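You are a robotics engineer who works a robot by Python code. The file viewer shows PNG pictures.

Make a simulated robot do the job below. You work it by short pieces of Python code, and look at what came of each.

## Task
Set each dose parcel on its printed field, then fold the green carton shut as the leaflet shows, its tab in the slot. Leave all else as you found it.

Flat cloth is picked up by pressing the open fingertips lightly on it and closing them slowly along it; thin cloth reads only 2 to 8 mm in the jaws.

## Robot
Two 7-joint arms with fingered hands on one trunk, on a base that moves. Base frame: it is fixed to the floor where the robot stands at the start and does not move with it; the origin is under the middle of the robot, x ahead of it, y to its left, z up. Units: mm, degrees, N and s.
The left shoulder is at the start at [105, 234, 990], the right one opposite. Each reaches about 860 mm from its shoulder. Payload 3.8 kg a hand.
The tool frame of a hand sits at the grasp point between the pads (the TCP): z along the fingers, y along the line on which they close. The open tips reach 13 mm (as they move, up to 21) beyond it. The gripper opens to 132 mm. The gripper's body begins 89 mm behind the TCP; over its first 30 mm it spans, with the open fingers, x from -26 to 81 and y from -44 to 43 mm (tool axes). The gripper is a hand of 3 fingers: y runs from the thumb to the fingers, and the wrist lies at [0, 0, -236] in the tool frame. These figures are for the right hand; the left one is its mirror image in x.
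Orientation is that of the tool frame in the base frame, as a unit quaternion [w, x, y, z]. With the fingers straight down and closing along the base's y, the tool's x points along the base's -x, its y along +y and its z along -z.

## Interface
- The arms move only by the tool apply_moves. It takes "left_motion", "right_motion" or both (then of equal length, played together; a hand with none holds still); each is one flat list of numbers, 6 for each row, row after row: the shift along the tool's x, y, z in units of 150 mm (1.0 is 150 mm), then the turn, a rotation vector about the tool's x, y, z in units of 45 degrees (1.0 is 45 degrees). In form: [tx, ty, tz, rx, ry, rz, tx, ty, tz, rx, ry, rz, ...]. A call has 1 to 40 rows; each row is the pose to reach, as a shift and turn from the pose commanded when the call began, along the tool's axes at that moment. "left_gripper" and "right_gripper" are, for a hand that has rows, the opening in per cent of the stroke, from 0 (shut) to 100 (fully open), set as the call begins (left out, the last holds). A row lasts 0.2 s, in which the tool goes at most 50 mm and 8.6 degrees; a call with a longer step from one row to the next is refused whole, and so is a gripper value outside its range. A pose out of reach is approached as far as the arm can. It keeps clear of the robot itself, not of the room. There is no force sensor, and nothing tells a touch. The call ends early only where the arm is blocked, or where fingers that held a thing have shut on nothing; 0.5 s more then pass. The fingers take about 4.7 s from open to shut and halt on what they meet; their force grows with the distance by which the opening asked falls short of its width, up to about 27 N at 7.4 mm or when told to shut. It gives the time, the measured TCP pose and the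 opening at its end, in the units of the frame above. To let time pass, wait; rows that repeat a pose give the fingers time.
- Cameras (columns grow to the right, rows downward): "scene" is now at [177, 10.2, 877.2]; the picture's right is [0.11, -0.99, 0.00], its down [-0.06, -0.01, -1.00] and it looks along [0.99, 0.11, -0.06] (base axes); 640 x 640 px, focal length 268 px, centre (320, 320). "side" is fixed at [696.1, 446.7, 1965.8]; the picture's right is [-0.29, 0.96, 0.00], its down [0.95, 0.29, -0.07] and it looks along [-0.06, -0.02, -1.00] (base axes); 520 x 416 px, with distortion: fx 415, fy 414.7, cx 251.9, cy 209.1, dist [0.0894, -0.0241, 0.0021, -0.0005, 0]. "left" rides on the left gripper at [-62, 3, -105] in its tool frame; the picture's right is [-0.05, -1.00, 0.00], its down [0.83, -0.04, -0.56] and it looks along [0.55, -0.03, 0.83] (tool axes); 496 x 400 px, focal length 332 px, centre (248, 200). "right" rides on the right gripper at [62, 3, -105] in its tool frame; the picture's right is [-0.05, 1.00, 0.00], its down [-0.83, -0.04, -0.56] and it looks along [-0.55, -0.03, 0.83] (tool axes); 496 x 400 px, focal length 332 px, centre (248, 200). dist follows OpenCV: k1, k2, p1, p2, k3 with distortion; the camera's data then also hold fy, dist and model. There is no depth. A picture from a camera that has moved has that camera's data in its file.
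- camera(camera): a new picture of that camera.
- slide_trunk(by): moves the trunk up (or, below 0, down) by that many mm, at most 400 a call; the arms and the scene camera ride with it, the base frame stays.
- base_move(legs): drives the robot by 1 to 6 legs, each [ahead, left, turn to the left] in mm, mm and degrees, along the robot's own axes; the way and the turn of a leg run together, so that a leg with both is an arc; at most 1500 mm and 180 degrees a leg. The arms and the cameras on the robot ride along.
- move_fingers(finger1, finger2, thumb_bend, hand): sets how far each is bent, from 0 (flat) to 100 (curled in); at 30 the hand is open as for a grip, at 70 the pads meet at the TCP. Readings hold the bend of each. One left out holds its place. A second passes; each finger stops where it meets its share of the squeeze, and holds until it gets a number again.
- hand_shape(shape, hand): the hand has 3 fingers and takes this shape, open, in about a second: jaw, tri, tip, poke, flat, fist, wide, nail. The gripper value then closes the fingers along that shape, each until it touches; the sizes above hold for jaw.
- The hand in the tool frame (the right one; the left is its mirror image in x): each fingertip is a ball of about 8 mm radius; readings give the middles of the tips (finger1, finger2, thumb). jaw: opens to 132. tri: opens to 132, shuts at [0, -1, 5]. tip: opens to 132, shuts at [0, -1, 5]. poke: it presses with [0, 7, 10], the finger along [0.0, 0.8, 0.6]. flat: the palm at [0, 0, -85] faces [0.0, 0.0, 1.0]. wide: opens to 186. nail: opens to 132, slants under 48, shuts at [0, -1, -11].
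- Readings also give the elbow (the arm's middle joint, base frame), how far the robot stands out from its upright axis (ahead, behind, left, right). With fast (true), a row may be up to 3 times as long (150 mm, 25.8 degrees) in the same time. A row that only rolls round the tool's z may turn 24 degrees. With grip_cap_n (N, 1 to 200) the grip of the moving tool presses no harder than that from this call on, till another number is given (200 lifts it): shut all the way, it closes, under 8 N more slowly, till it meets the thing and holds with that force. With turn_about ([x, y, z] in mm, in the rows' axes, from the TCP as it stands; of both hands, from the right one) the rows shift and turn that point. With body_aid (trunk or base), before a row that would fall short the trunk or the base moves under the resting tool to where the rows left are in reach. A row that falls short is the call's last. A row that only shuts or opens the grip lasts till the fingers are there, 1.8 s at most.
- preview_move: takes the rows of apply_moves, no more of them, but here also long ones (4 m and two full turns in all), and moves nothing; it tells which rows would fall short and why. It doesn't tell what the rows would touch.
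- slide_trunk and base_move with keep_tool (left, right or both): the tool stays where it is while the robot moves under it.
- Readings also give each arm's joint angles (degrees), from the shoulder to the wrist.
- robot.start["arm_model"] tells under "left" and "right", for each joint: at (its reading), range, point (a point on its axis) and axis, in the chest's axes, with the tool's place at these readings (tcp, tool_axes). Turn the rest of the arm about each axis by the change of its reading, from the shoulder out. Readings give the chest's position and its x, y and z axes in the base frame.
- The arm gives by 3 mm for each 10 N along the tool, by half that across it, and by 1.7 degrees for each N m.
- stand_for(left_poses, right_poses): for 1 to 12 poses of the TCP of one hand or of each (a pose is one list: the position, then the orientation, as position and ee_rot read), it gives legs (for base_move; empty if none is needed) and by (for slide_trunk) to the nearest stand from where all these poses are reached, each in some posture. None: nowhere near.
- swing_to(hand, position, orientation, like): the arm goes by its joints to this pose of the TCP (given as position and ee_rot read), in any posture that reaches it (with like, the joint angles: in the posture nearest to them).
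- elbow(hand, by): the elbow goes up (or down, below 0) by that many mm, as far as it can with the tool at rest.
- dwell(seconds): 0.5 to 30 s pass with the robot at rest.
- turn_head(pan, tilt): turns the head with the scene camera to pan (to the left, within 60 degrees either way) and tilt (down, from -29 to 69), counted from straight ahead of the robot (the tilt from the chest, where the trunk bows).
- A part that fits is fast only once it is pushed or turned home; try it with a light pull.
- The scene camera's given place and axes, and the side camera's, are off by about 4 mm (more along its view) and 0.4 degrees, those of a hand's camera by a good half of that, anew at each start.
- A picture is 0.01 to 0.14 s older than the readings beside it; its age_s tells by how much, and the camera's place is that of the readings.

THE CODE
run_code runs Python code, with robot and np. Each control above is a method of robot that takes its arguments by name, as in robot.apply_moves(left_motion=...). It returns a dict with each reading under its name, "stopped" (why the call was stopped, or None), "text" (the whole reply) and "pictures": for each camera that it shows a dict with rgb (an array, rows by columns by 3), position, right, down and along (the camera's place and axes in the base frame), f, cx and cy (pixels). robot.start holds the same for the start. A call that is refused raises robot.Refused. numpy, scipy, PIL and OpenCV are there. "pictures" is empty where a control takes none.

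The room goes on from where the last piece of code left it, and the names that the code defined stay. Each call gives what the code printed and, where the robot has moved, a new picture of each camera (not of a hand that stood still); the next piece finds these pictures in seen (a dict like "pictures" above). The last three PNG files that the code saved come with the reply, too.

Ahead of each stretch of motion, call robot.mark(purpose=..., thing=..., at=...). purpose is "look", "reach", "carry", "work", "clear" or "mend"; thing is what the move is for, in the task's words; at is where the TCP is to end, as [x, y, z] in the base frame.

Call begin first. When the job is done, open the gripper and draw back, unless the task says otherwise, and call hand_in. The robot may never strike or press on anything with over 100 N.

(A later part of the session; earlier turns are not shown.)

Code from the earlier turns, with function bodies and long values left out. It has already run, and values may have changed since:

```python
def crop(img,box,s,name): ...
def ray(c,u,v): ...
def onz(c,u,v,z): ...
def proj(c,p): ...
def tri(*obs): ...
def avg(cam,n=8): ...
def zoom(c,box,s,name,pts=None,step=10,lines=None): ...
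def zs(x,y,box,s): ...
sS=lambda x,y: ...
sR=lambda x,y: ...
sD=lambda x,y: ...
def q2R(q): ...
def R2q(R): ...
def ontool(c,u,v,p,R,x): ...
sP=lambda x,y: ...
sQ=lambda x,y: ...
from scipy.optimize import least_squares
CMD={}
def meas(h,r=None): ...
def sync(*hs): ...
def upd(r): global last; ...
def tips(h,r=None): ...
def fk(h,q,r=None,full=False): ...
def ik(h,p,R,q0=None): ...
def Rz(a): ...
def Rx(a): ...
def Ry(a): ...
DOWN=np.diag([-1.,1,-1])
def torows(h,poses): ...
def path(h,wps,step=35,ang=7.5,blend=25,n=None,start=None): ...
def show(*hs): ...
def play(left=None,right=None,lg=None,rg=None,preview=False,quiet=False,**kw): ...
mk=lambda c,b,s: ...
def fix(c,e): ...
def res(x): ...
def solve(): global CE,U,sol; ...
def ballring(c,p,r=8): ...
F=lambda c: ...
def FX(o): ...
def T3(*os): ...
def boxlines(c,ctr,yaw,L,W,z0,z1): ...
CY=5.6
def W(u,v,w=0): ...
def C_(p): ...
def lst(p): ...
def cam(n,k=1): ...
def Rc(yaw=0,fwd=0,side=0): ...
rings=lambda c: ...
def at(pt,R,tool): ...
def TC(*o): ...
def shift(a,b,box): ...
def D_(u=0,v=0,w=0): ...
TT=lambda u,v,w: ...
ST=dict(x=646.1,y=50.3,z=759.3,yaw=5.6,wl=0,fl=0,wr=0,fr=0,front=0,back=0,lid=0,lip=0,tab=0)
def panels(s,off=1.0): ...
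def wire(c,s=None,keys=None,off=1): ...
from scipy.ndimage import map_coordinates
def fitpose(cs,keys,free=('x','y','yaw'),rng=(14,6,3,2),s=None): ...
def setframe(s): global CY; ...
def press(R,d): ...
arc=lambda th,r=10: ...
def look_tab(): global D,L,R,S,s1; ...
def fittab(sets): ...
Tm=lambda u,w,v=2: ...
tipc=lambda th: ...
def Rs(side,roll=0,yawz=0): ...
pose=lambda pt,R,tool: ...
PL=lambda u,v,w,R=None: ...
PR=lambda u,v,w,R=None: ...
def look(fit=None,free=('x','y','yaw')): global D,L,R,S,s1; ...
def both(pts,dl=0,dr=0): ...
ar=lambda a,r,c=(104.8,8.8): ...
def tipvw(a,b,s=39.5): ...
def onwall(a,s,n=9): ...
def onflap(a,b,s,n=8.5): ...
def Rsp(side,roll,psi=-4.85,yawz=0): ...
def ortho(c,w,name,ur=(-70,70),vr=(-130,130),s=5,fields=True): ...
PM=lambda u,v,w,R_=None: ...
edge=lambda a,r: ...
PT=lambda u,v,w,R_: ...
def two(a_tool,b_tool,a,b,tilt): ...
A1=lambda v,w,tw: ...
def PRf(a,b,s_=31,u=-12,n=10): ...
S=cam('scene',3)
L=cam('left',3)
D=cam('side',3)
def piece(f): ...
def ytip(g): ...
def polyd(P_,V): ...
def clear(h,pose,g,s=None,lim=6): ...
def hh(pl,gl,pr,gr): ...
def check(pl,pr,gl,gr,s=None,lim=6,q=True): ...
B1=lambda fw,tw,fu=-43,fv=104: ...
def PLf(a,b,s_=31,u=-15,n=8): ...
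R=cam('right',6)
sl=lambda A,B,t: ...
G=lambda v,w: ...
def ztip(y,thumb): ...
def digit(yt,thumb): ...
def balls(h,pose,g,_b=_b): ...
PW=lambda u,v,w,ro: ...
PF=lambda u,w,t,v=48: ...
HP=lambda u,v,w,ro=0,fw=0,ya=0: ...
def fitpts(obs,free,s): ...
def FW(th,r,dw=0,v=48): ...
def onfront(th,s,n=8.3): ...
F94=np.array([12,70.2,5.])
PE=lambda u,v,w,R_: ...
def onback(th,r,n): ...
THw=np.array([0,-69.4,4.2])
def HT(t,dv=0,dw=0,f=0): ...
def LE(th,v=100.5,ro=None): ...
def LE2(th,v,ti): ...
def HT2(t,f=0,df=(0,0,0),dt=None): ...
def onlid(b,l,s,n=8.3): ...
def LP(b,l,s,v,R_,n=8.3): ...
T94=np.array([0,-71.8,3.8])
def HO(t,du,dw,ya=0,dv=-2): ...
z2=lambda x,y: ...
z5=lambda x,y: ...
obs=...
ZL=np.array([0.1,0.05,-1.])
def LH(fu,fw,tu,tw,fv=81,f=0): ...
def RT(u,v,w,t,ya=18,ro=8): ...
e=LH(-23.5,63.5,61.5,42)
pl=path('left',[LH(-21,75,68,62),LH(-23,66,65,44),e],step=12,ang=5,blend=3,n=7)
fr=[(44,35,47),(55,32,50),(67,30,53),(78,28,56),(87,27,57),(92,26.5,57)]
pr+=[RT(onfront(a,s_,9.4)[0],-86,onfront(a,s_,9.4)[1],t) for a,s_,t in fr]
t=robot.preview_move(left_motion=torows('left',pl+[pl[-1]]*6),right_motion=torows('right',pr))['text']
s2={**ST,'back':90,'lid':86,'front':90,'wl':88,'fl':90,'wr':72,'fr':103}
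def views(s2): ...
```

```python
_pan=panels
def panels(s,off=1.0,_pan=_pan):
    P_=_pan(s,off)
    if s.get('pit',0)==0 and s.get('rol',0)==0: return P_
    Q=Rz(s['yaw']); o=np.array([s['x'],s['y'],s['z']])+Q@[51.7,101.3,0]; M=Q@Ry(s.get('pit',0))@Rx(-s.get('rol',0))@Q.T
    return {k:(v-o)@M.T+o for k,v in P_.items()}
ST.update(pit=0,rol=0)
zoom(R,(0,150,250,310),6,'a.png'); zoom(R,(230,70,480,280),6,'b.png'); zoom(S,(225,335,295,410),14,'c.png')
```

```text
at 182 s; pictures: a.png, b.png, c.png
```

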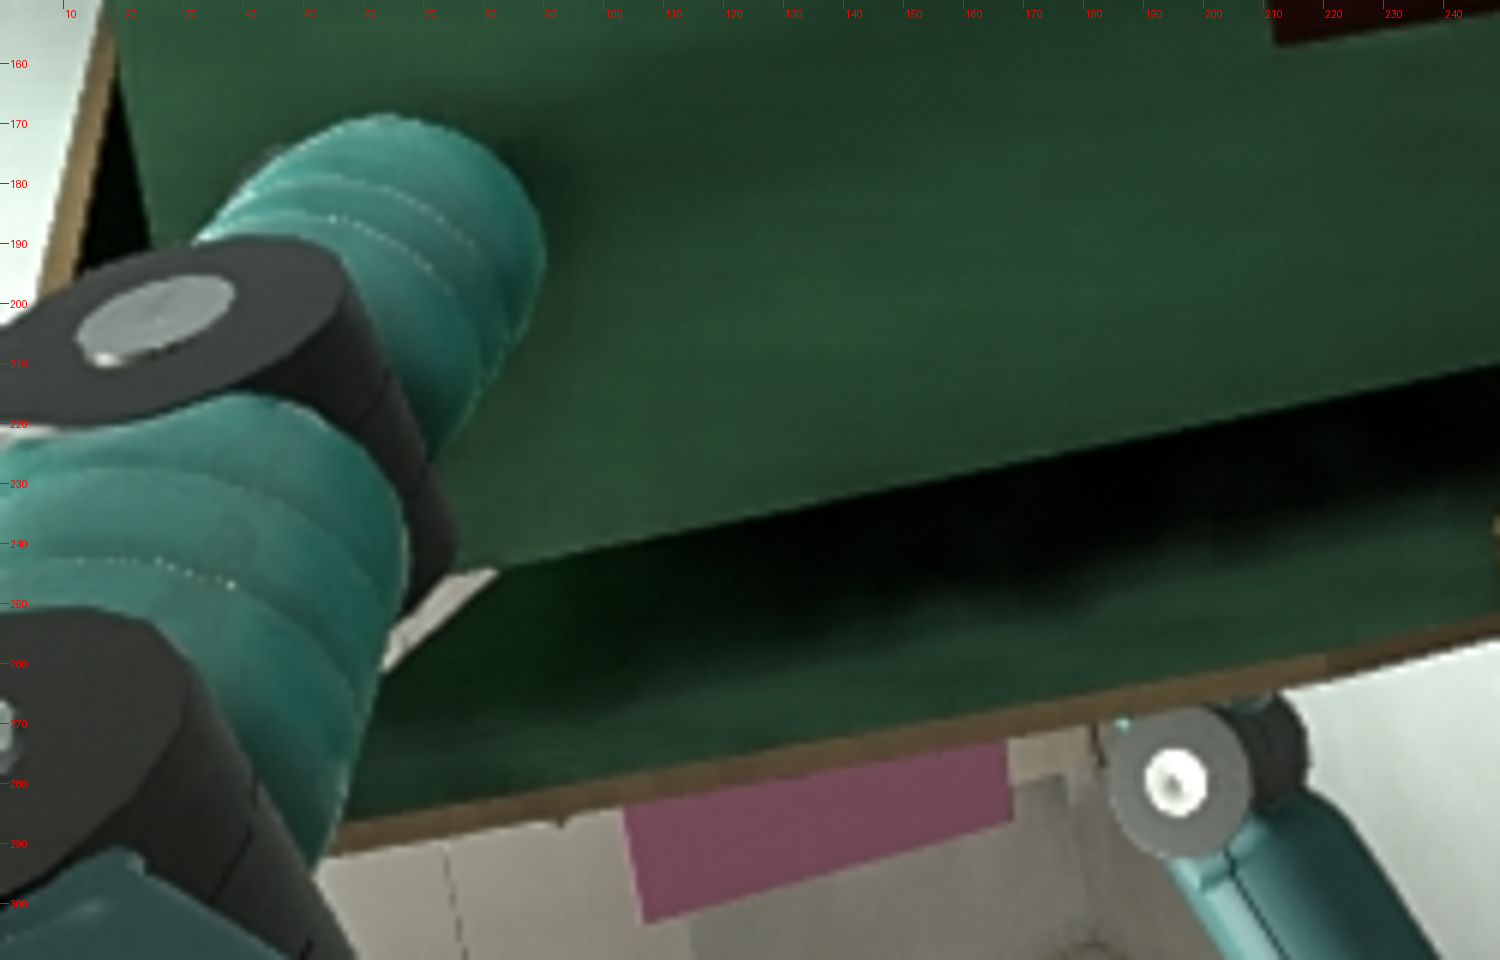

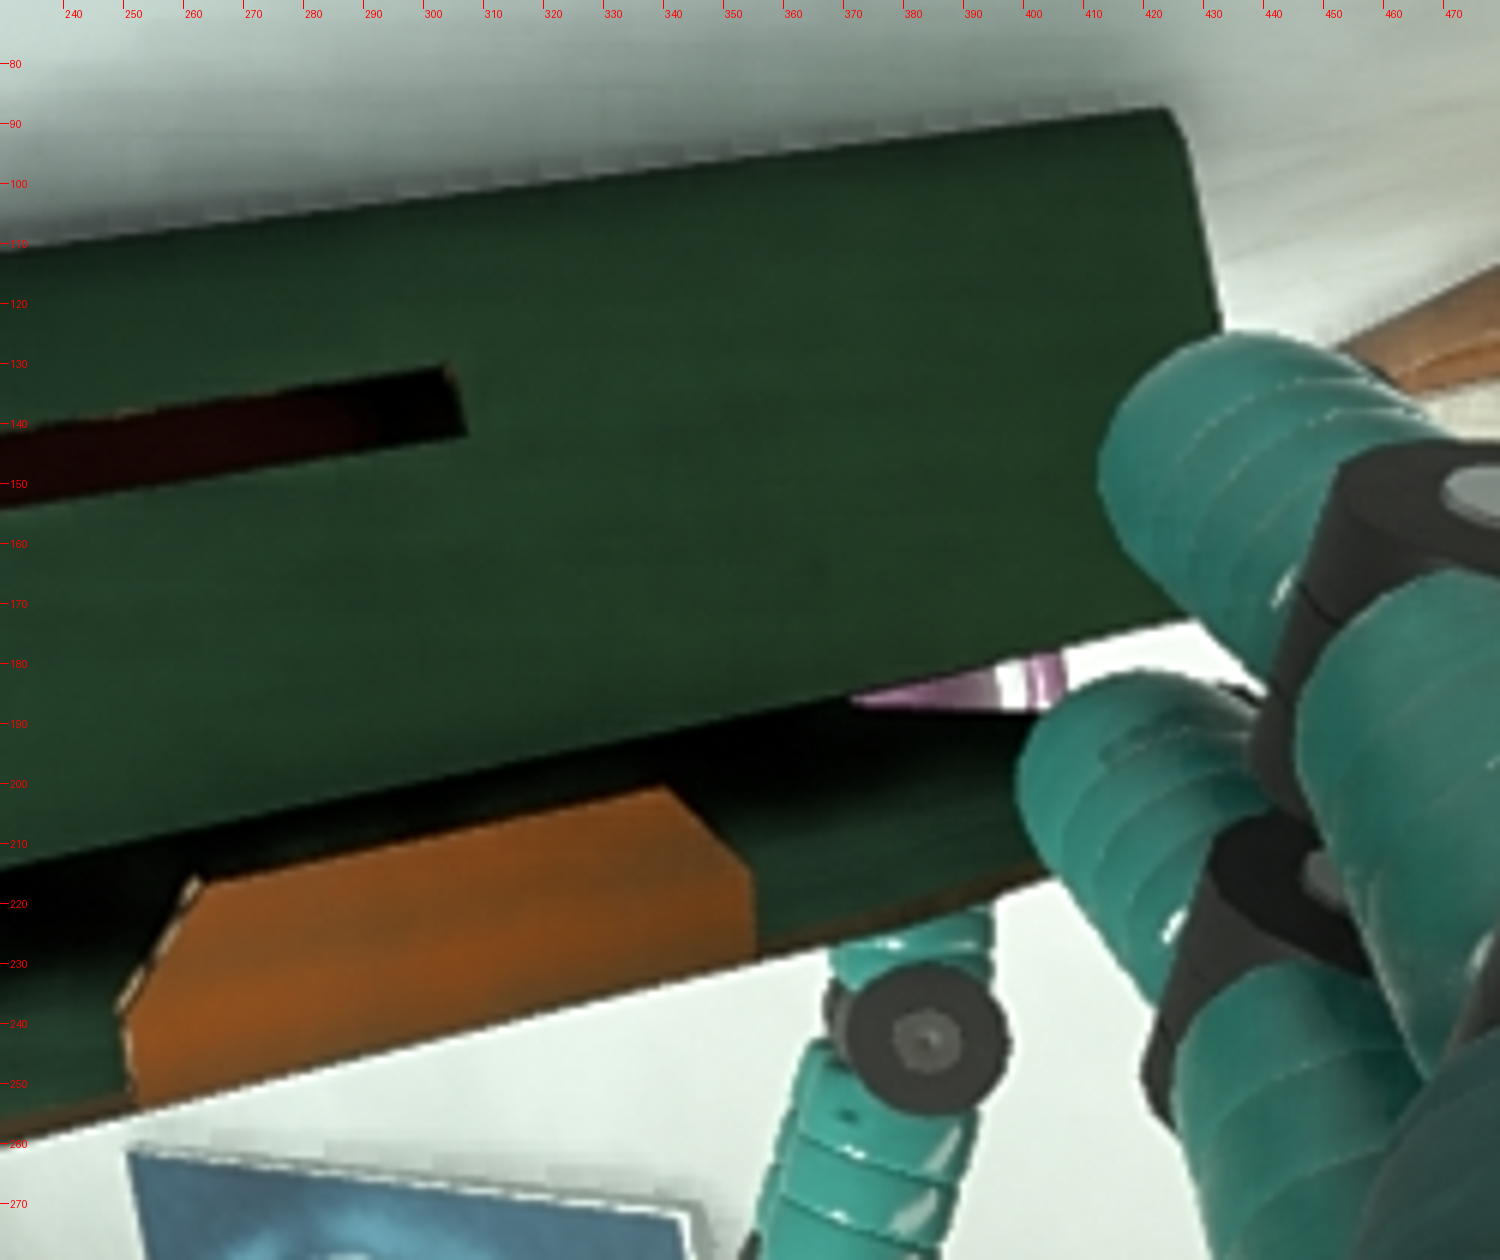

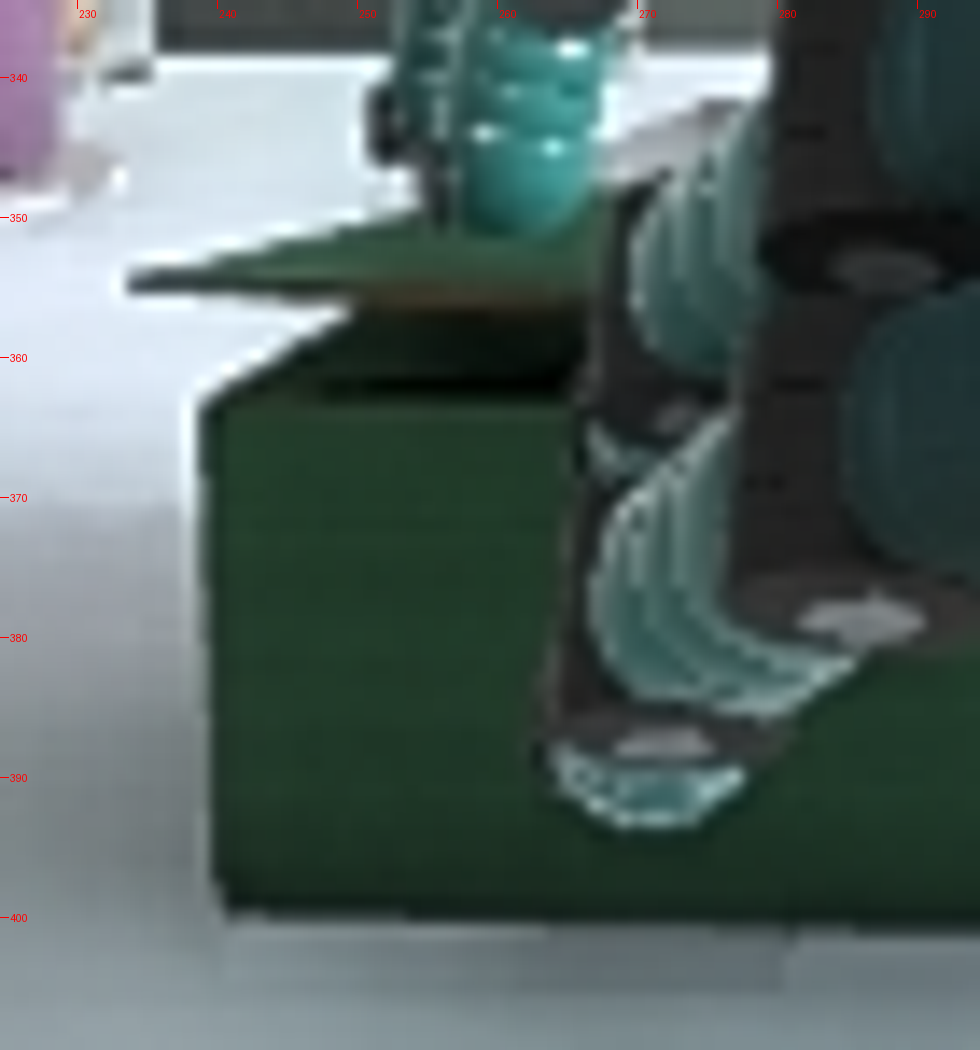

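```python
def fitp(obs,free,s,prior={}):
    def f(x):
        s_={**s,**dict(zip(free,x))}; PP={o:panels(s_,o) for o in set(ob[3] for ob in obs)}; r=[]
        for c,k,i,off,uv in obs:
            wt=2.5 if c['name']=='scene' else 1
            if isinstance(i,tuple):
                V=PP[off][k]; o,d=ray(F(c),*uv); n=np.cross(V[i[0]]-o,V[i[1]]-o); r.append(wt*c['f']*(n@d)/np.linalg.norm(n)/np.linalg.norm(d))
            else: r+=list(wt*(proj(F(c),PP[off][k][i])[0]-uv))
        return np.r_[r,[(s_[k]-m)/sd for k,(m,sd) in prior.items()]]
    so=least_squares(f,[s[k] for k in free],loss='soft_l1',f_scale=1.5); sd=np.sqrt(np.diag(np.linalg.pinv(so.jac.T@so.jac)))
    print({k:(round(float(v),1),round(float(e),1)) for k,v,e in zip(free,so.x,sd)},'\n',so.fun.round(1).tolist()); return {**s,**dict(zip(free,map(float,so.x)))}
za=lambda x,y:zs(x,y,(0,150),6); zb=lambda x,y:zs(x,y,(230,70),6); zc=lambda x,y:zs(x,y,(225,335),14); z3=lambda x,y:zs(x,y,(0,0),3); z6=lambda x,y:zs(x,y,(200,290),6)
obs=[(R,'front',0,-1,z3(55,417)),(R,'front',3,-1,zb(1178,116)),(R,'front',(1,2),-1,za(500,569)),(R,'front',(1,2),-1,za(1500,362)),(R,'front',(1,2),-1,zb(1190,620)),(R,'front',(2,3),-1,zb(1223,325)),(R,'front',(0,1),-1,za(150,240)),
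(R,'tab',0,-1,zb(138,1110)),(R,'tab',5,-1,zb(756,960)),(R,'tab',2,-1,zb(203,884)),(R,'tab',3,-1,zb(665,785)),(R,'lid',(0,1),1,za(440,618)),(R,'lid',(2,3),1,zb(950,708)),(R,'lip',(1,2),-1,za(330,857)),
(S,'front',3,-1,zc(218,910)),(S,'front',2,-1,zc(200,412)),(S,'lip',4,0,zc(128,284)),(S,'front',0,-1,z6(1226,682)),
(L,'lid',(0,3),-1,z2(600,200)),(L,'lid',(0,3),-1,z2(950,462)),(L,'back',(0,3),-1,z2(470,8)),(L,'back',(0,3),-1,z2(990,413)),(L,'lid',(2,3),-1,z2(240,10)),(L,'lip',(2,3),-1,z2(500,941))]
s2=fitp(obs,('x','y','yaw','pit','rol','front','back','lid','tab'),{**s2,'pit':0,'rol':0.5})
print(proj(F(R),panels(s2,-1)['front_slot']),z3(631,434),z3(638,473),zb(467,435),zb(452,362))
```

```text
{'x': (627.7, 0.4), 'y': (113.8, 0.2), 'yaw': (-2.2, 0.2), 'pit': (0.5, 0.2), 'rol': (0.4, 0.1), 'front': (86.2, 1.8), 'back': (92.5, 0.5), 'lid': (82.2, 0.6), 'tab': (84.1, 3.3)} 
 [-1.0, 1.6, -2.0, 0.5, 1.4, 1.0, 0.3, 1.0, 0.8, 0.1, -0.4, 0.0, -0.2, 0.6, 0.3, -0.8, 0.7, -0.1, -0.4, 0.5, -0.9, -0.4, -1.7, -0.7, -0.1, 0.4, 0.8, 0.1, -0.3, 0.2, 1.1, 0.1, 0.8, 1.2]
[[209.3 144.7]
 [211.9 157.5]
 [306.9 142.6]
 [304.3 130.8]] (209.83333333333334, 144.16666666666666) (212.16666666666666, 157.16666666666666) (307.3333333333333, 142.0) (304.8333333333333, 129.83333333333334)
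at 182 s; pictures: none, as the robot has not moved
```

```python
setframe({**s2,'pit':0,'rol':0})
fC,tC=C_(CMD['left'][0]+CMD['left'][1]@F94),C_(CMD['left'][0]+CMD['left'][1]@T94); rC=C_(CMD['right'][0]+CMD['right'][1]@THw); print(fC,tC,rC)
def LH2(fw,tw=42,du=0,dt=None): return two(F94,T94,(fC[0]+du,fC[1],fw),(tC[0]+(du if dt is None else dt),tC[1],tw),ZL)
Rq=CMD['right'][1]; RTq=lambda du,dw:(at(W(*(rC+[du,0,dw])),Rq,THw),Rq)
pl=[LH2(62),LH2(59),LH2(55,41),LH2(50.5,39)]; pr=[RTq(1.2,-1),RTq(2.2,-1.8)]
robot.mark(purpose='work',thing="green carton's lid",at=lst(pl[-1][0]))
play(left=pl,right=pr)
look()
s2={**ST,'back':92.5,'lid':88.1,'front':90}
views(s2)
```

```text
[-24.8  82.   63.5] [ 57.4 -32.4  42. ] [-66.2 -84.   27.8]
left pos [651.6 140.9 813. ] err [1.7 0.5 4. ] rot err [0.5 0.4 0.7] gap 123.3 bend [32.0, 32.0, 33.0] 
   tips [[-11.2, 70.0, 5.8], [11.7, 71.9, 4.7], [0.1, -69.3, 4.3]] q [150.2, 41.3, -117.5, 81.7, -60.3, 74.2, 1.1]
right pos [539.8  96.2 798. ] err [-0.3 -1.5  0.8] rot err [ 0.1 -0.1 -0.3] gap 121.3 bend [33.0, 33.0, 33.0] 
   tips [[11.9, 69.5, 4.9], [-11.9, 67.7, 4.5], [0.3, -69.8, 3.9]] q [119.4, 46.2, -92.0, 141.6, 21.8, -91.3, 25.2]
L [[-3.9, 93.8, 56.8], [-24.5, 83.5, 55.8], [59.0, -30.1, 41.8]] R [[-109.2, 46.2, 35.9], [-95.8, 45.3, 55.7], [-65.0, -86.1, 26.5]] elbows [480.2, 339.2, 1143.0] [466.2, -236.5, 992.9]
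at 184 s; pictures: scene, left, side, a.png, b.png, c.png
```

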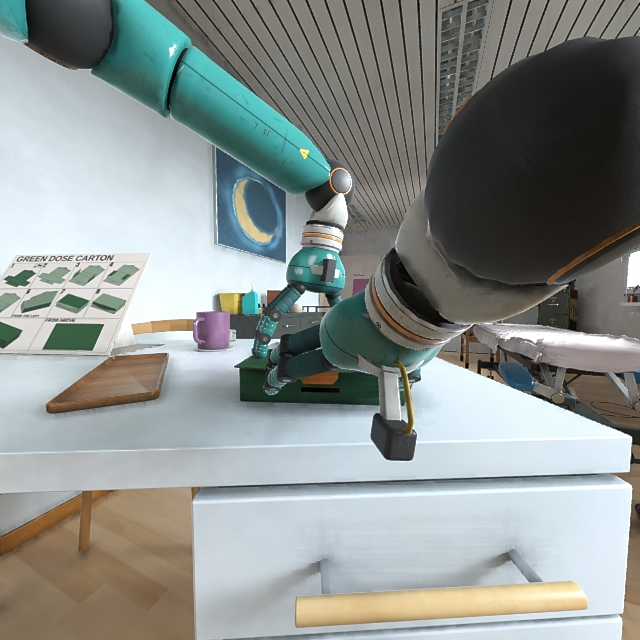

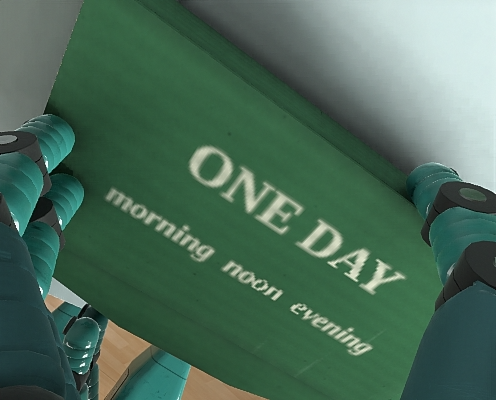

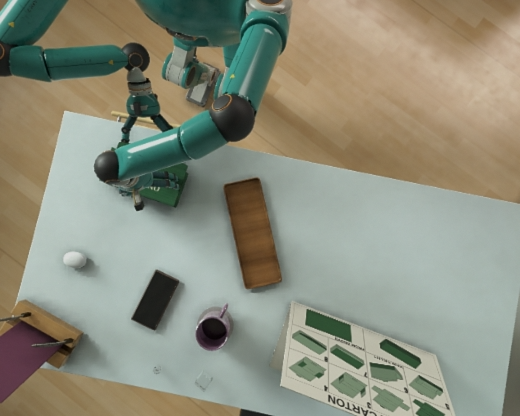

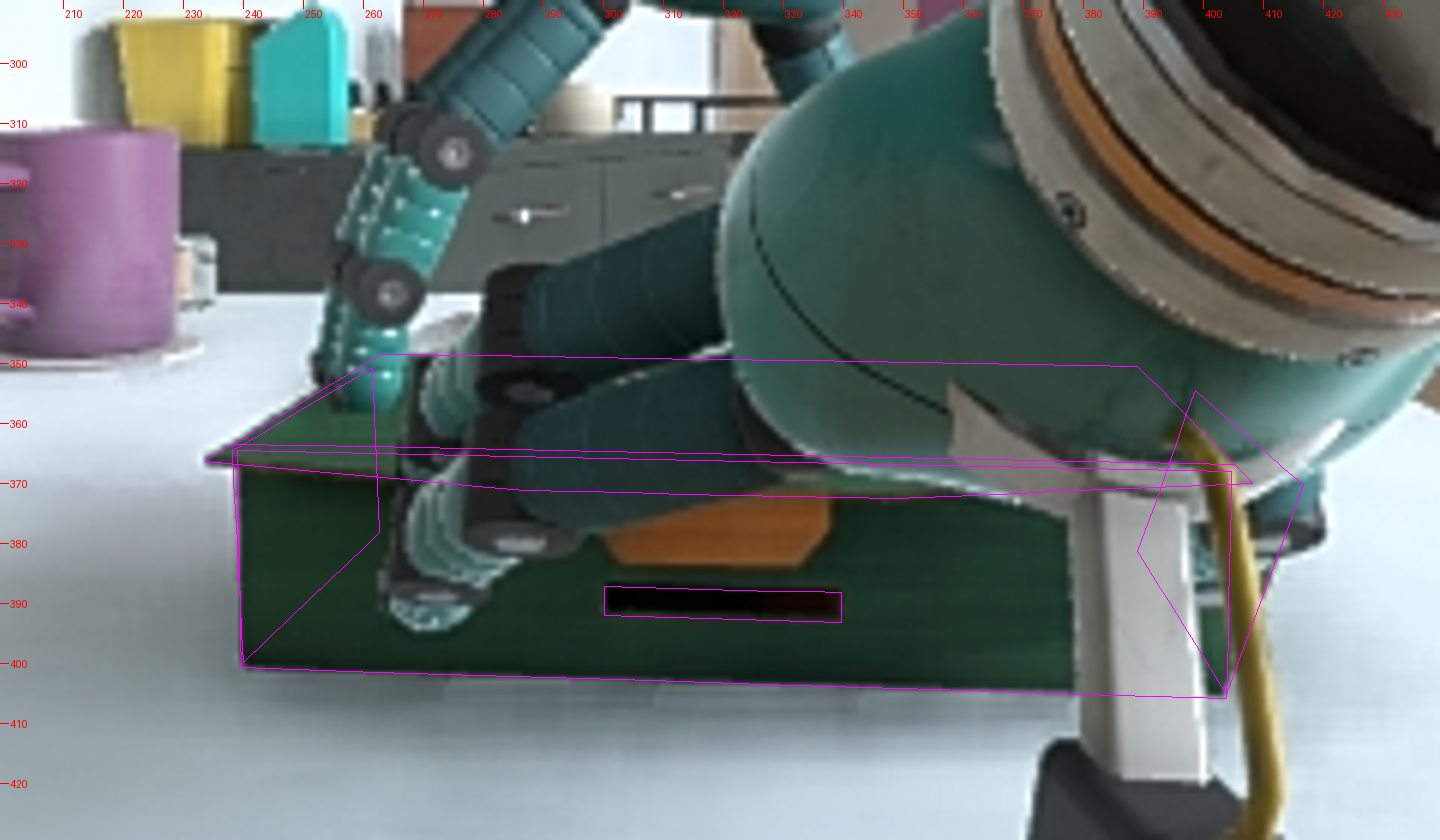

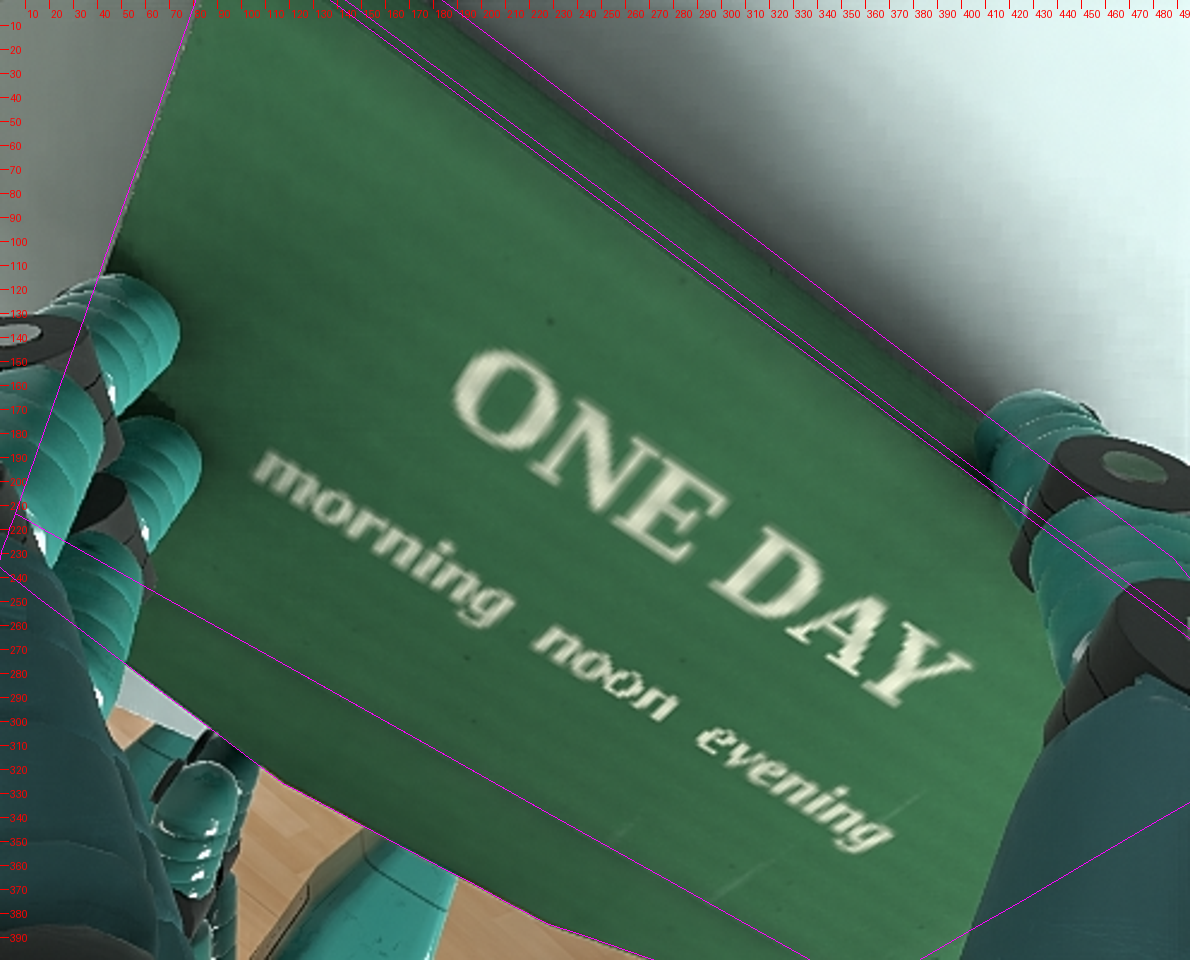

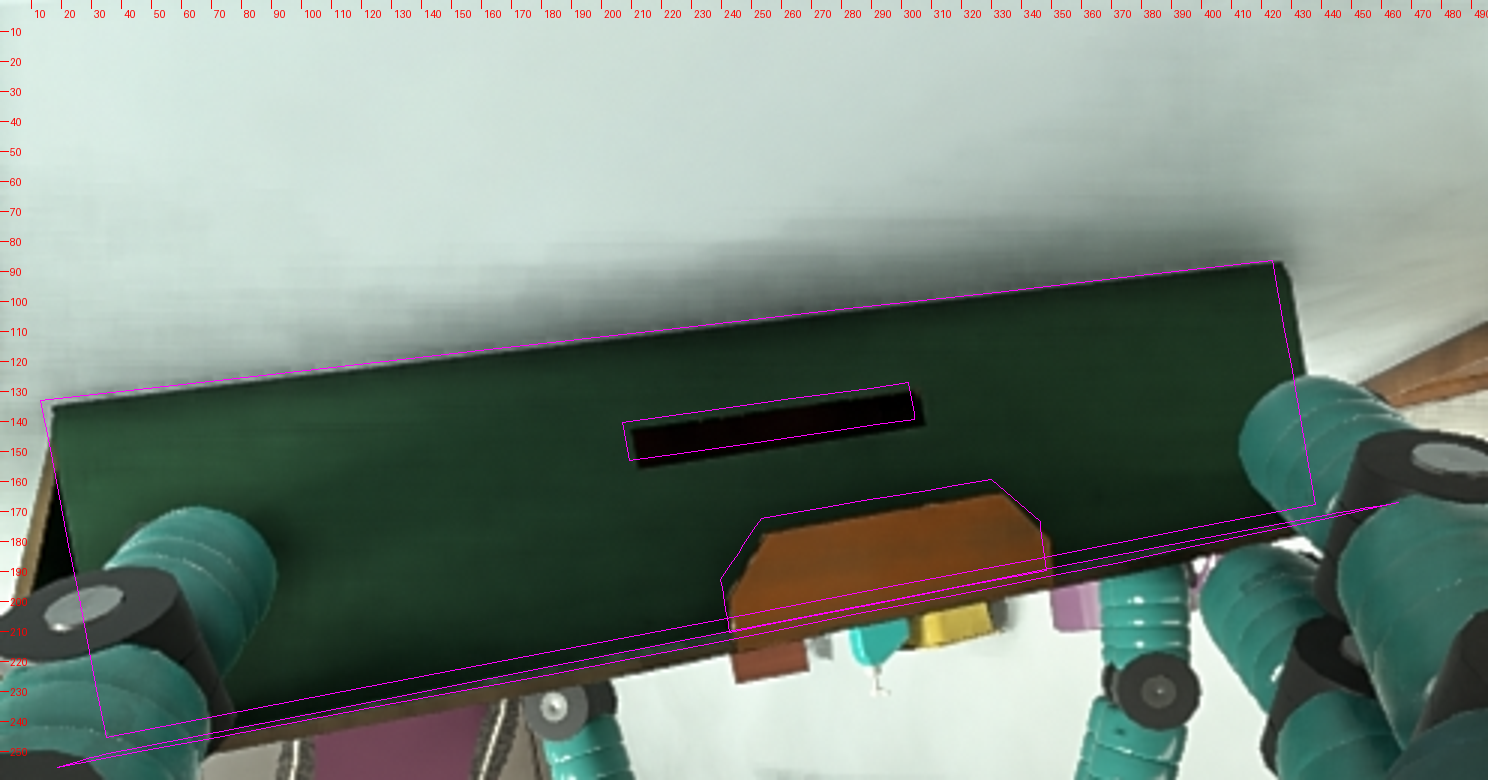

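```python
def edge(c,a,b,n=6,rg=4):
    im=c['rgb'].astype(float).mean(2); a,b=np.array(a,float),np.array(b,float); d=(b-a)/np.linalg.norm(b-a); nn=np.array([-d[1],d[0]]); ts=np.arange(-rg,rg+.01,.1); out=[]
    for t in np.linspace(0,1,n):
        p=a+(b-a)*t; v=np.mean([map_coordinates(im,[(p+k*d)[1]+ts*nn[1],(p+k*d)[0]+ts*nn[0]],order=3) for k in(-1.5,-.5,.5,1.5)],0)
        g=np.abs(np.gradient(v)); w=np.maximum(g-.5*g.max(),0); out.append(tuple(p+nn*(w@ts)/w.sum()))
    return out
E=lambda c,k,i,off,a,b,n=5:[(c,k,i,off,uv) for uv in edge(c,a,b,n)]
R=cam('right',6)
obs=E(R,'front',(2,3),-1,z3(1291,290),z3(1305,365))+E(R,'front',(0,1),-1,z3(67,505),z3(76,550),3)+[(R,'front',0,-1,z3(53,410))]+E(R,'front',(0,3),-1,z3(100,402),z3(1250,265),6)
obs+=E(R,'front_slot',(1,2),-1,z3(660,464),z3(900,428),3)
s2=fitp(obs,('x','y','z','yaw','rol','front'),{**ST,'front':88},prior={'yaw':(-2.2,1.0)})
zoom(R,(0,120,90,210),9,'a.png',lines=wire(R,s2,['front','wr'],-1)); zoom(R,(400,70,460,140),12,'b.png',lines=wire(R,s2,['front','wl'],-1))
zoom(D,(130,150,200,215),14,'c.png',lines=wire(D,{**ST,'lid':88.1,'front':90},['lid','lip','front','wl'],-1))
```

```text
{'x': (625.3, 1.1), 'y': (115.1, 0.3), 'z': (760.3, 0.5), 'yaw': (-2.4, 1.0), 'rol': (0.2, 0.3), 'front': (90.6, 3.4)} 
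 [0.0, -0.0, -0.1, -0.1, -0.1, 0.5, 0.5, 0.6, -2.2, -0.6, -0.7, -0.7, -0.6, -0.6, -0.5, -0.3, 0.6, 0.8, 0.7, -0.2]
at 184 s; pictures: a.png, b.png, c.png
```

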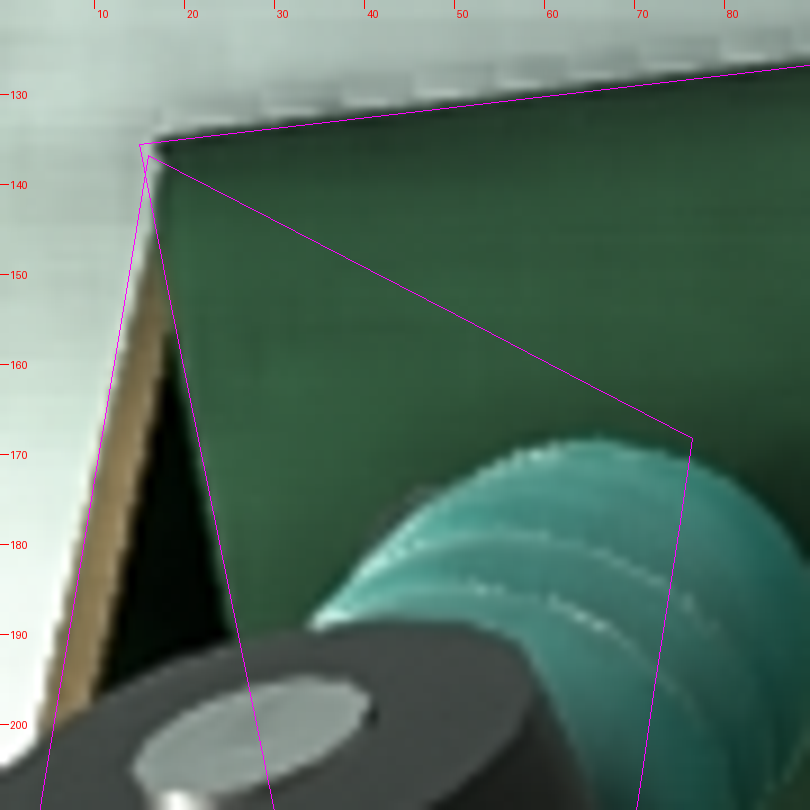

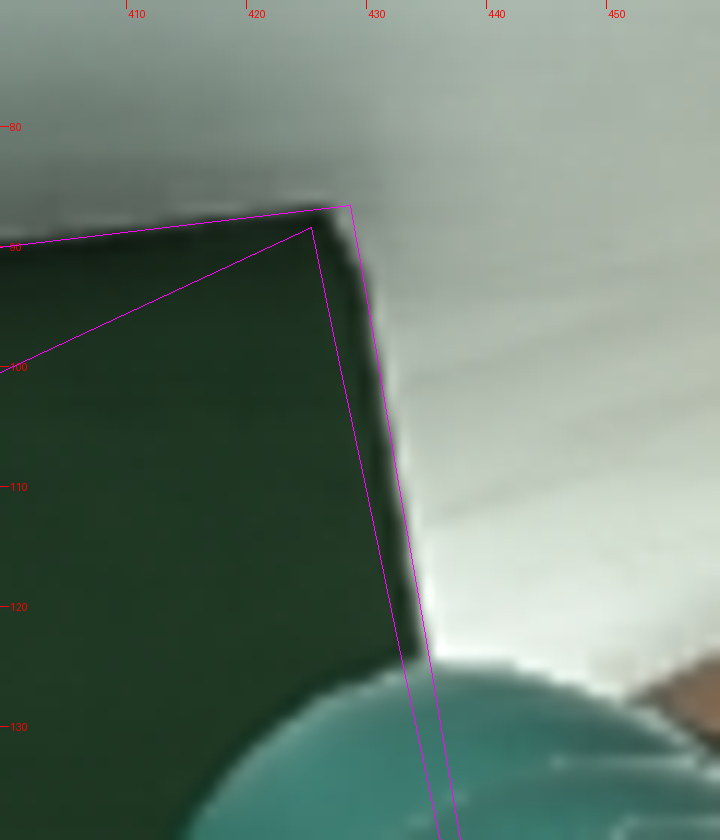

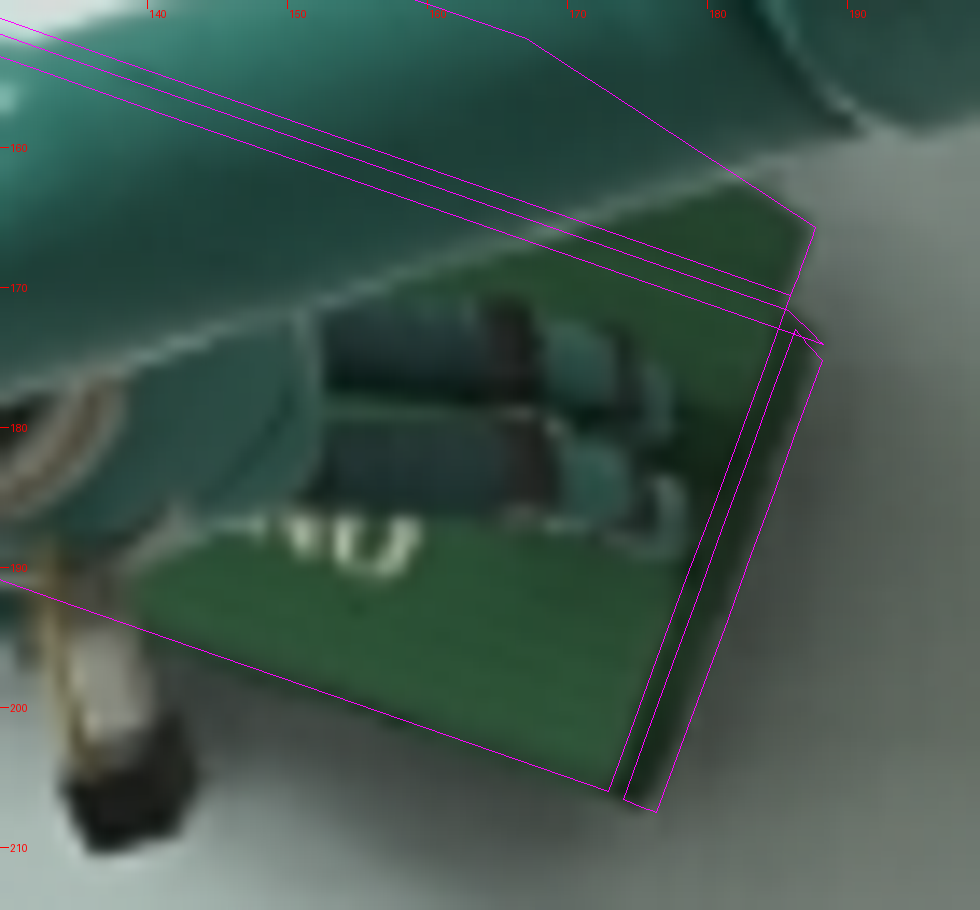

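```python
setframe({**ST,'x':625.5,'y':114.5,'yaw':-2.3,'back':90,'lid':90.6,'front':90,'lip':0,'tab':83})
fC,tC=C_(CMD['left'][0]+CMD['left'][1]@F94),C_(CMD['left'][0]+CMD['left'][1]@T94); print(fC,tC)
def onlip(l,r,n=8.6,hw=48.4):
    a=np.radians(l); return -54-r*np.cos(a)-n*np.sin(a),hw-r*np.sin(a)+n*np.cos(a)
def RLp(l,r,t,hw=48.4,v=-8,n=8.6):
    u,w=onlip(l,r,n,hw); return RT(u,v,w,t,15,8)
pr=path('right',[RT(-84,-85,26,49),RT(-92,-72,57,44,17),RT(-82,-22,68,40,15),RT(-80,-8,61,40,15)],step=20,blend=5)
n0=len(pr); ar_=[(3,26,40),(14,25.5,42),(27,25,45),(40,24,48),(50,23,51),(55,22.5,52)]
pr+=[RLp(*a) for a in ar_]
pl=[LH2(48.7,37.5)]
check([LH2(56)],pr,94,90,s=[{}]*n0+[{'lip':a[0]} for a in ar_],lim=4)
play(left=pl,right=pr,preview=True)
```

```text
[-22.8  81.4  50.5] [ 60.4 -33.8  38.9]
0 ('f+0', 'f-0t', 72) L {'fl': ('f+0t', 0.5), 'back': ('th0', -1.9), 'lid': ('th0', -1.9)} R {} 
1 ('f+0', 'f-0t', 85) L {'fl': ('f+0t', 0.5), 'back': ('th0', -1.9), 'lid': ('th0', -1.9)} R {} 
2 ('f+1', 'f-0t', 85) L {'fl': ('f+0t', 0.5), 'back': ('th0', -1.9), 'lid': ('th0', -1.9)} R {} 
3 ('f+1', 'f-0t', 83) L {'fl': ('f+0t', 0.5), 'back': ('th0', -1.9), 'lid': ('th0', -1.9)} R {} 
4 ('f+1', 'f-0t', 78) L {'fl': ('f+0t', 0.5), 'back': ('th0', -1.9), 'lid': ('th0', -1.9)} R {} 
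5 ('f+1', 'f-0t', 76) L {'fl': ('f+0t', 0.5), 'back': ('th0', -1.9), 'lid': ('th0', -1.9)} R {} 
6 ('f+1', 'f-0t', 78) L {'fl': ('f+0t', 0.5), 'back': ('th0', -1.9), 'lid': ('th0', -1.9)} R {} 
7 ('f+1', 'f-0t', 80) L {'fl': ('f+0t', 0.5), 'back': ('th0', -1.9), 'lid': ('th0', -1.9)} R {'lip': ('th0t', 3.8)} 
8 ('f+1', 'f-0t', 80) L {'fl': ('f+0t', 0.5), 'back': ('th0', -1.9), 'lid': ('th0', -1.9)} R {'lip': ('th0t', -0.2), 'tab': ('th0t', 1.1)} 
9 ('f+1', 'f-0t', 80) L {'fl': ('f+0t', 0.5), 'back': ('th0', -1.9), 'lid': ('th0', -1.9)} R {'lip': ('th0t', -0.1), 'tab': ('th0t', 1.4)} 
10 ('f+0', 'f-0t', 80) L {'fl': ('f+0t', 0.5), 'back': ('th0', -1.9), 'lid': ('th0', -1.9)} R {'lip': ('th0t', -0.1), 'tab': ('th0t', 1.8)} 
11 ('f+0', 'f-0t', 78) L {'fl': ('f+0t', 0.5), 'back': ('th0', -1.9), 'lid': ('th0', -1.9)} R {'lip': ('th0t', -0.1), 'tab': ('th0t', 2.4)} 
12 ('f+0', 'f-0t', 76) L {'fl': ('f+0t', 0.5), 'back': ('th0', -1.9), 'lid': ('th0', -1.9)} R {'lip': ('th0t', -0.1), 'tab': ('th0t', 3.1)} 
13 ('f+0', 'f-0t', 75) L {'fl': ('f+0t', 0.5), 'back': ('th0', -1.9), 'lid': ('th0', -1.9)} R {'lip': ('th0t', -0.1), 'tab': ('th0t', 3.4)} 
q [ 150.   41. -117.   82.  -60.   74.    1.] [127.  32. -89. 130.  36. -92.  28.]
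every row is in reach
left fingertips at the last pose, as now bent (base frame): [[626.0, 208.0, 811.0], [605.0, 198.0, 808.0], [683.0, 80.0, 797.0]]
right fingertips at the last pose, as now bent (base frame): [[514.0, 242.0, 804.0], [530.0, 242.0, 823.0], [552.0, 108.0, 795.0]]
at 184 s; pictures: scene, side
```

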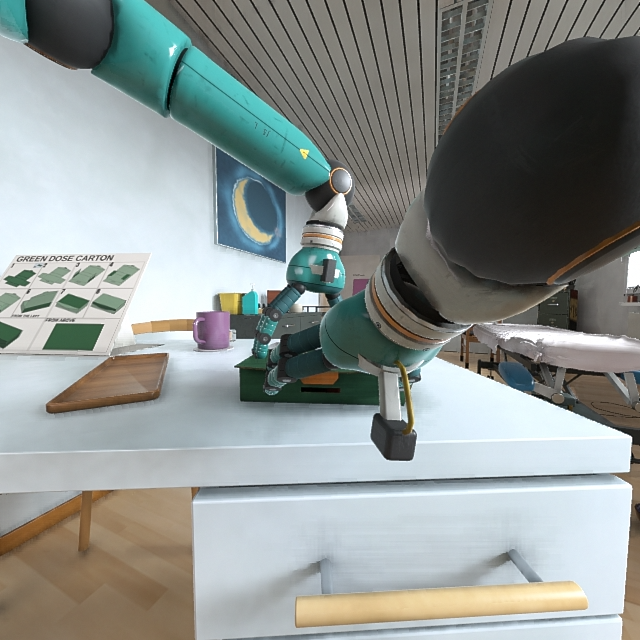

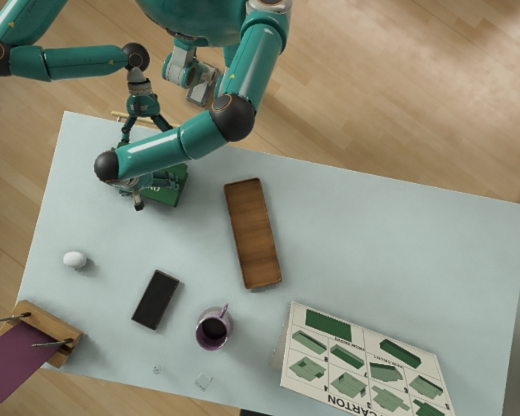

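```python
prA,prB=pr[:n0],pr[n0:]
robot.mark(purpose='reach',thing="green carton's lid lip and tab",at=lst(prA[-1][0]))
play(left=pl,right=[CMD['right']]+prA)
look(); views(ST)
```

```text
left pos [649.7 140.  811.1] err [-0.2 -0.4  3.7] rot err [0.8 0.8 0.2] gap 123.8 bend [32.0, 32.0, 33.0] 
   tips [[-11.2, 70.0, 5.8], [11.7, 71.9, 4.7], [-0.2, -70.4, 4.6]] q [149.7, 41.0, -117.5, 81.6, -60.3, 74.2, 0.6]
right pos [528.6 177.3 833.4] err [1.  1.6 0.3] rot err [-0.1 -0.  -0. ] gap 120.9 bend [33.0, 33.0, 33.0] 
   tips [[11.9, 69.5, 4.9], [-11.9, 67.7, 4.5], [0.3, -69.8, 3.9]] q [130.2, 35.7, -80.7, 125.3, 55.7, -85.1, 18.5]
L [[-3.1, 92.5, 55.2], [-23.8, 82.3, 54.3], [59.7, -32.6, 39.2]] R [[-123.3, 125.3, 72.4], [-104.9, 126.2, 87.6], [-79.4, -6.9, 61.4]] elbows [479.5, 339.4, 1143.3] [478.5, -164.1, 1049.3]
at 186 s; pictures: scene, right, side, a.png, b.png, c.png
```

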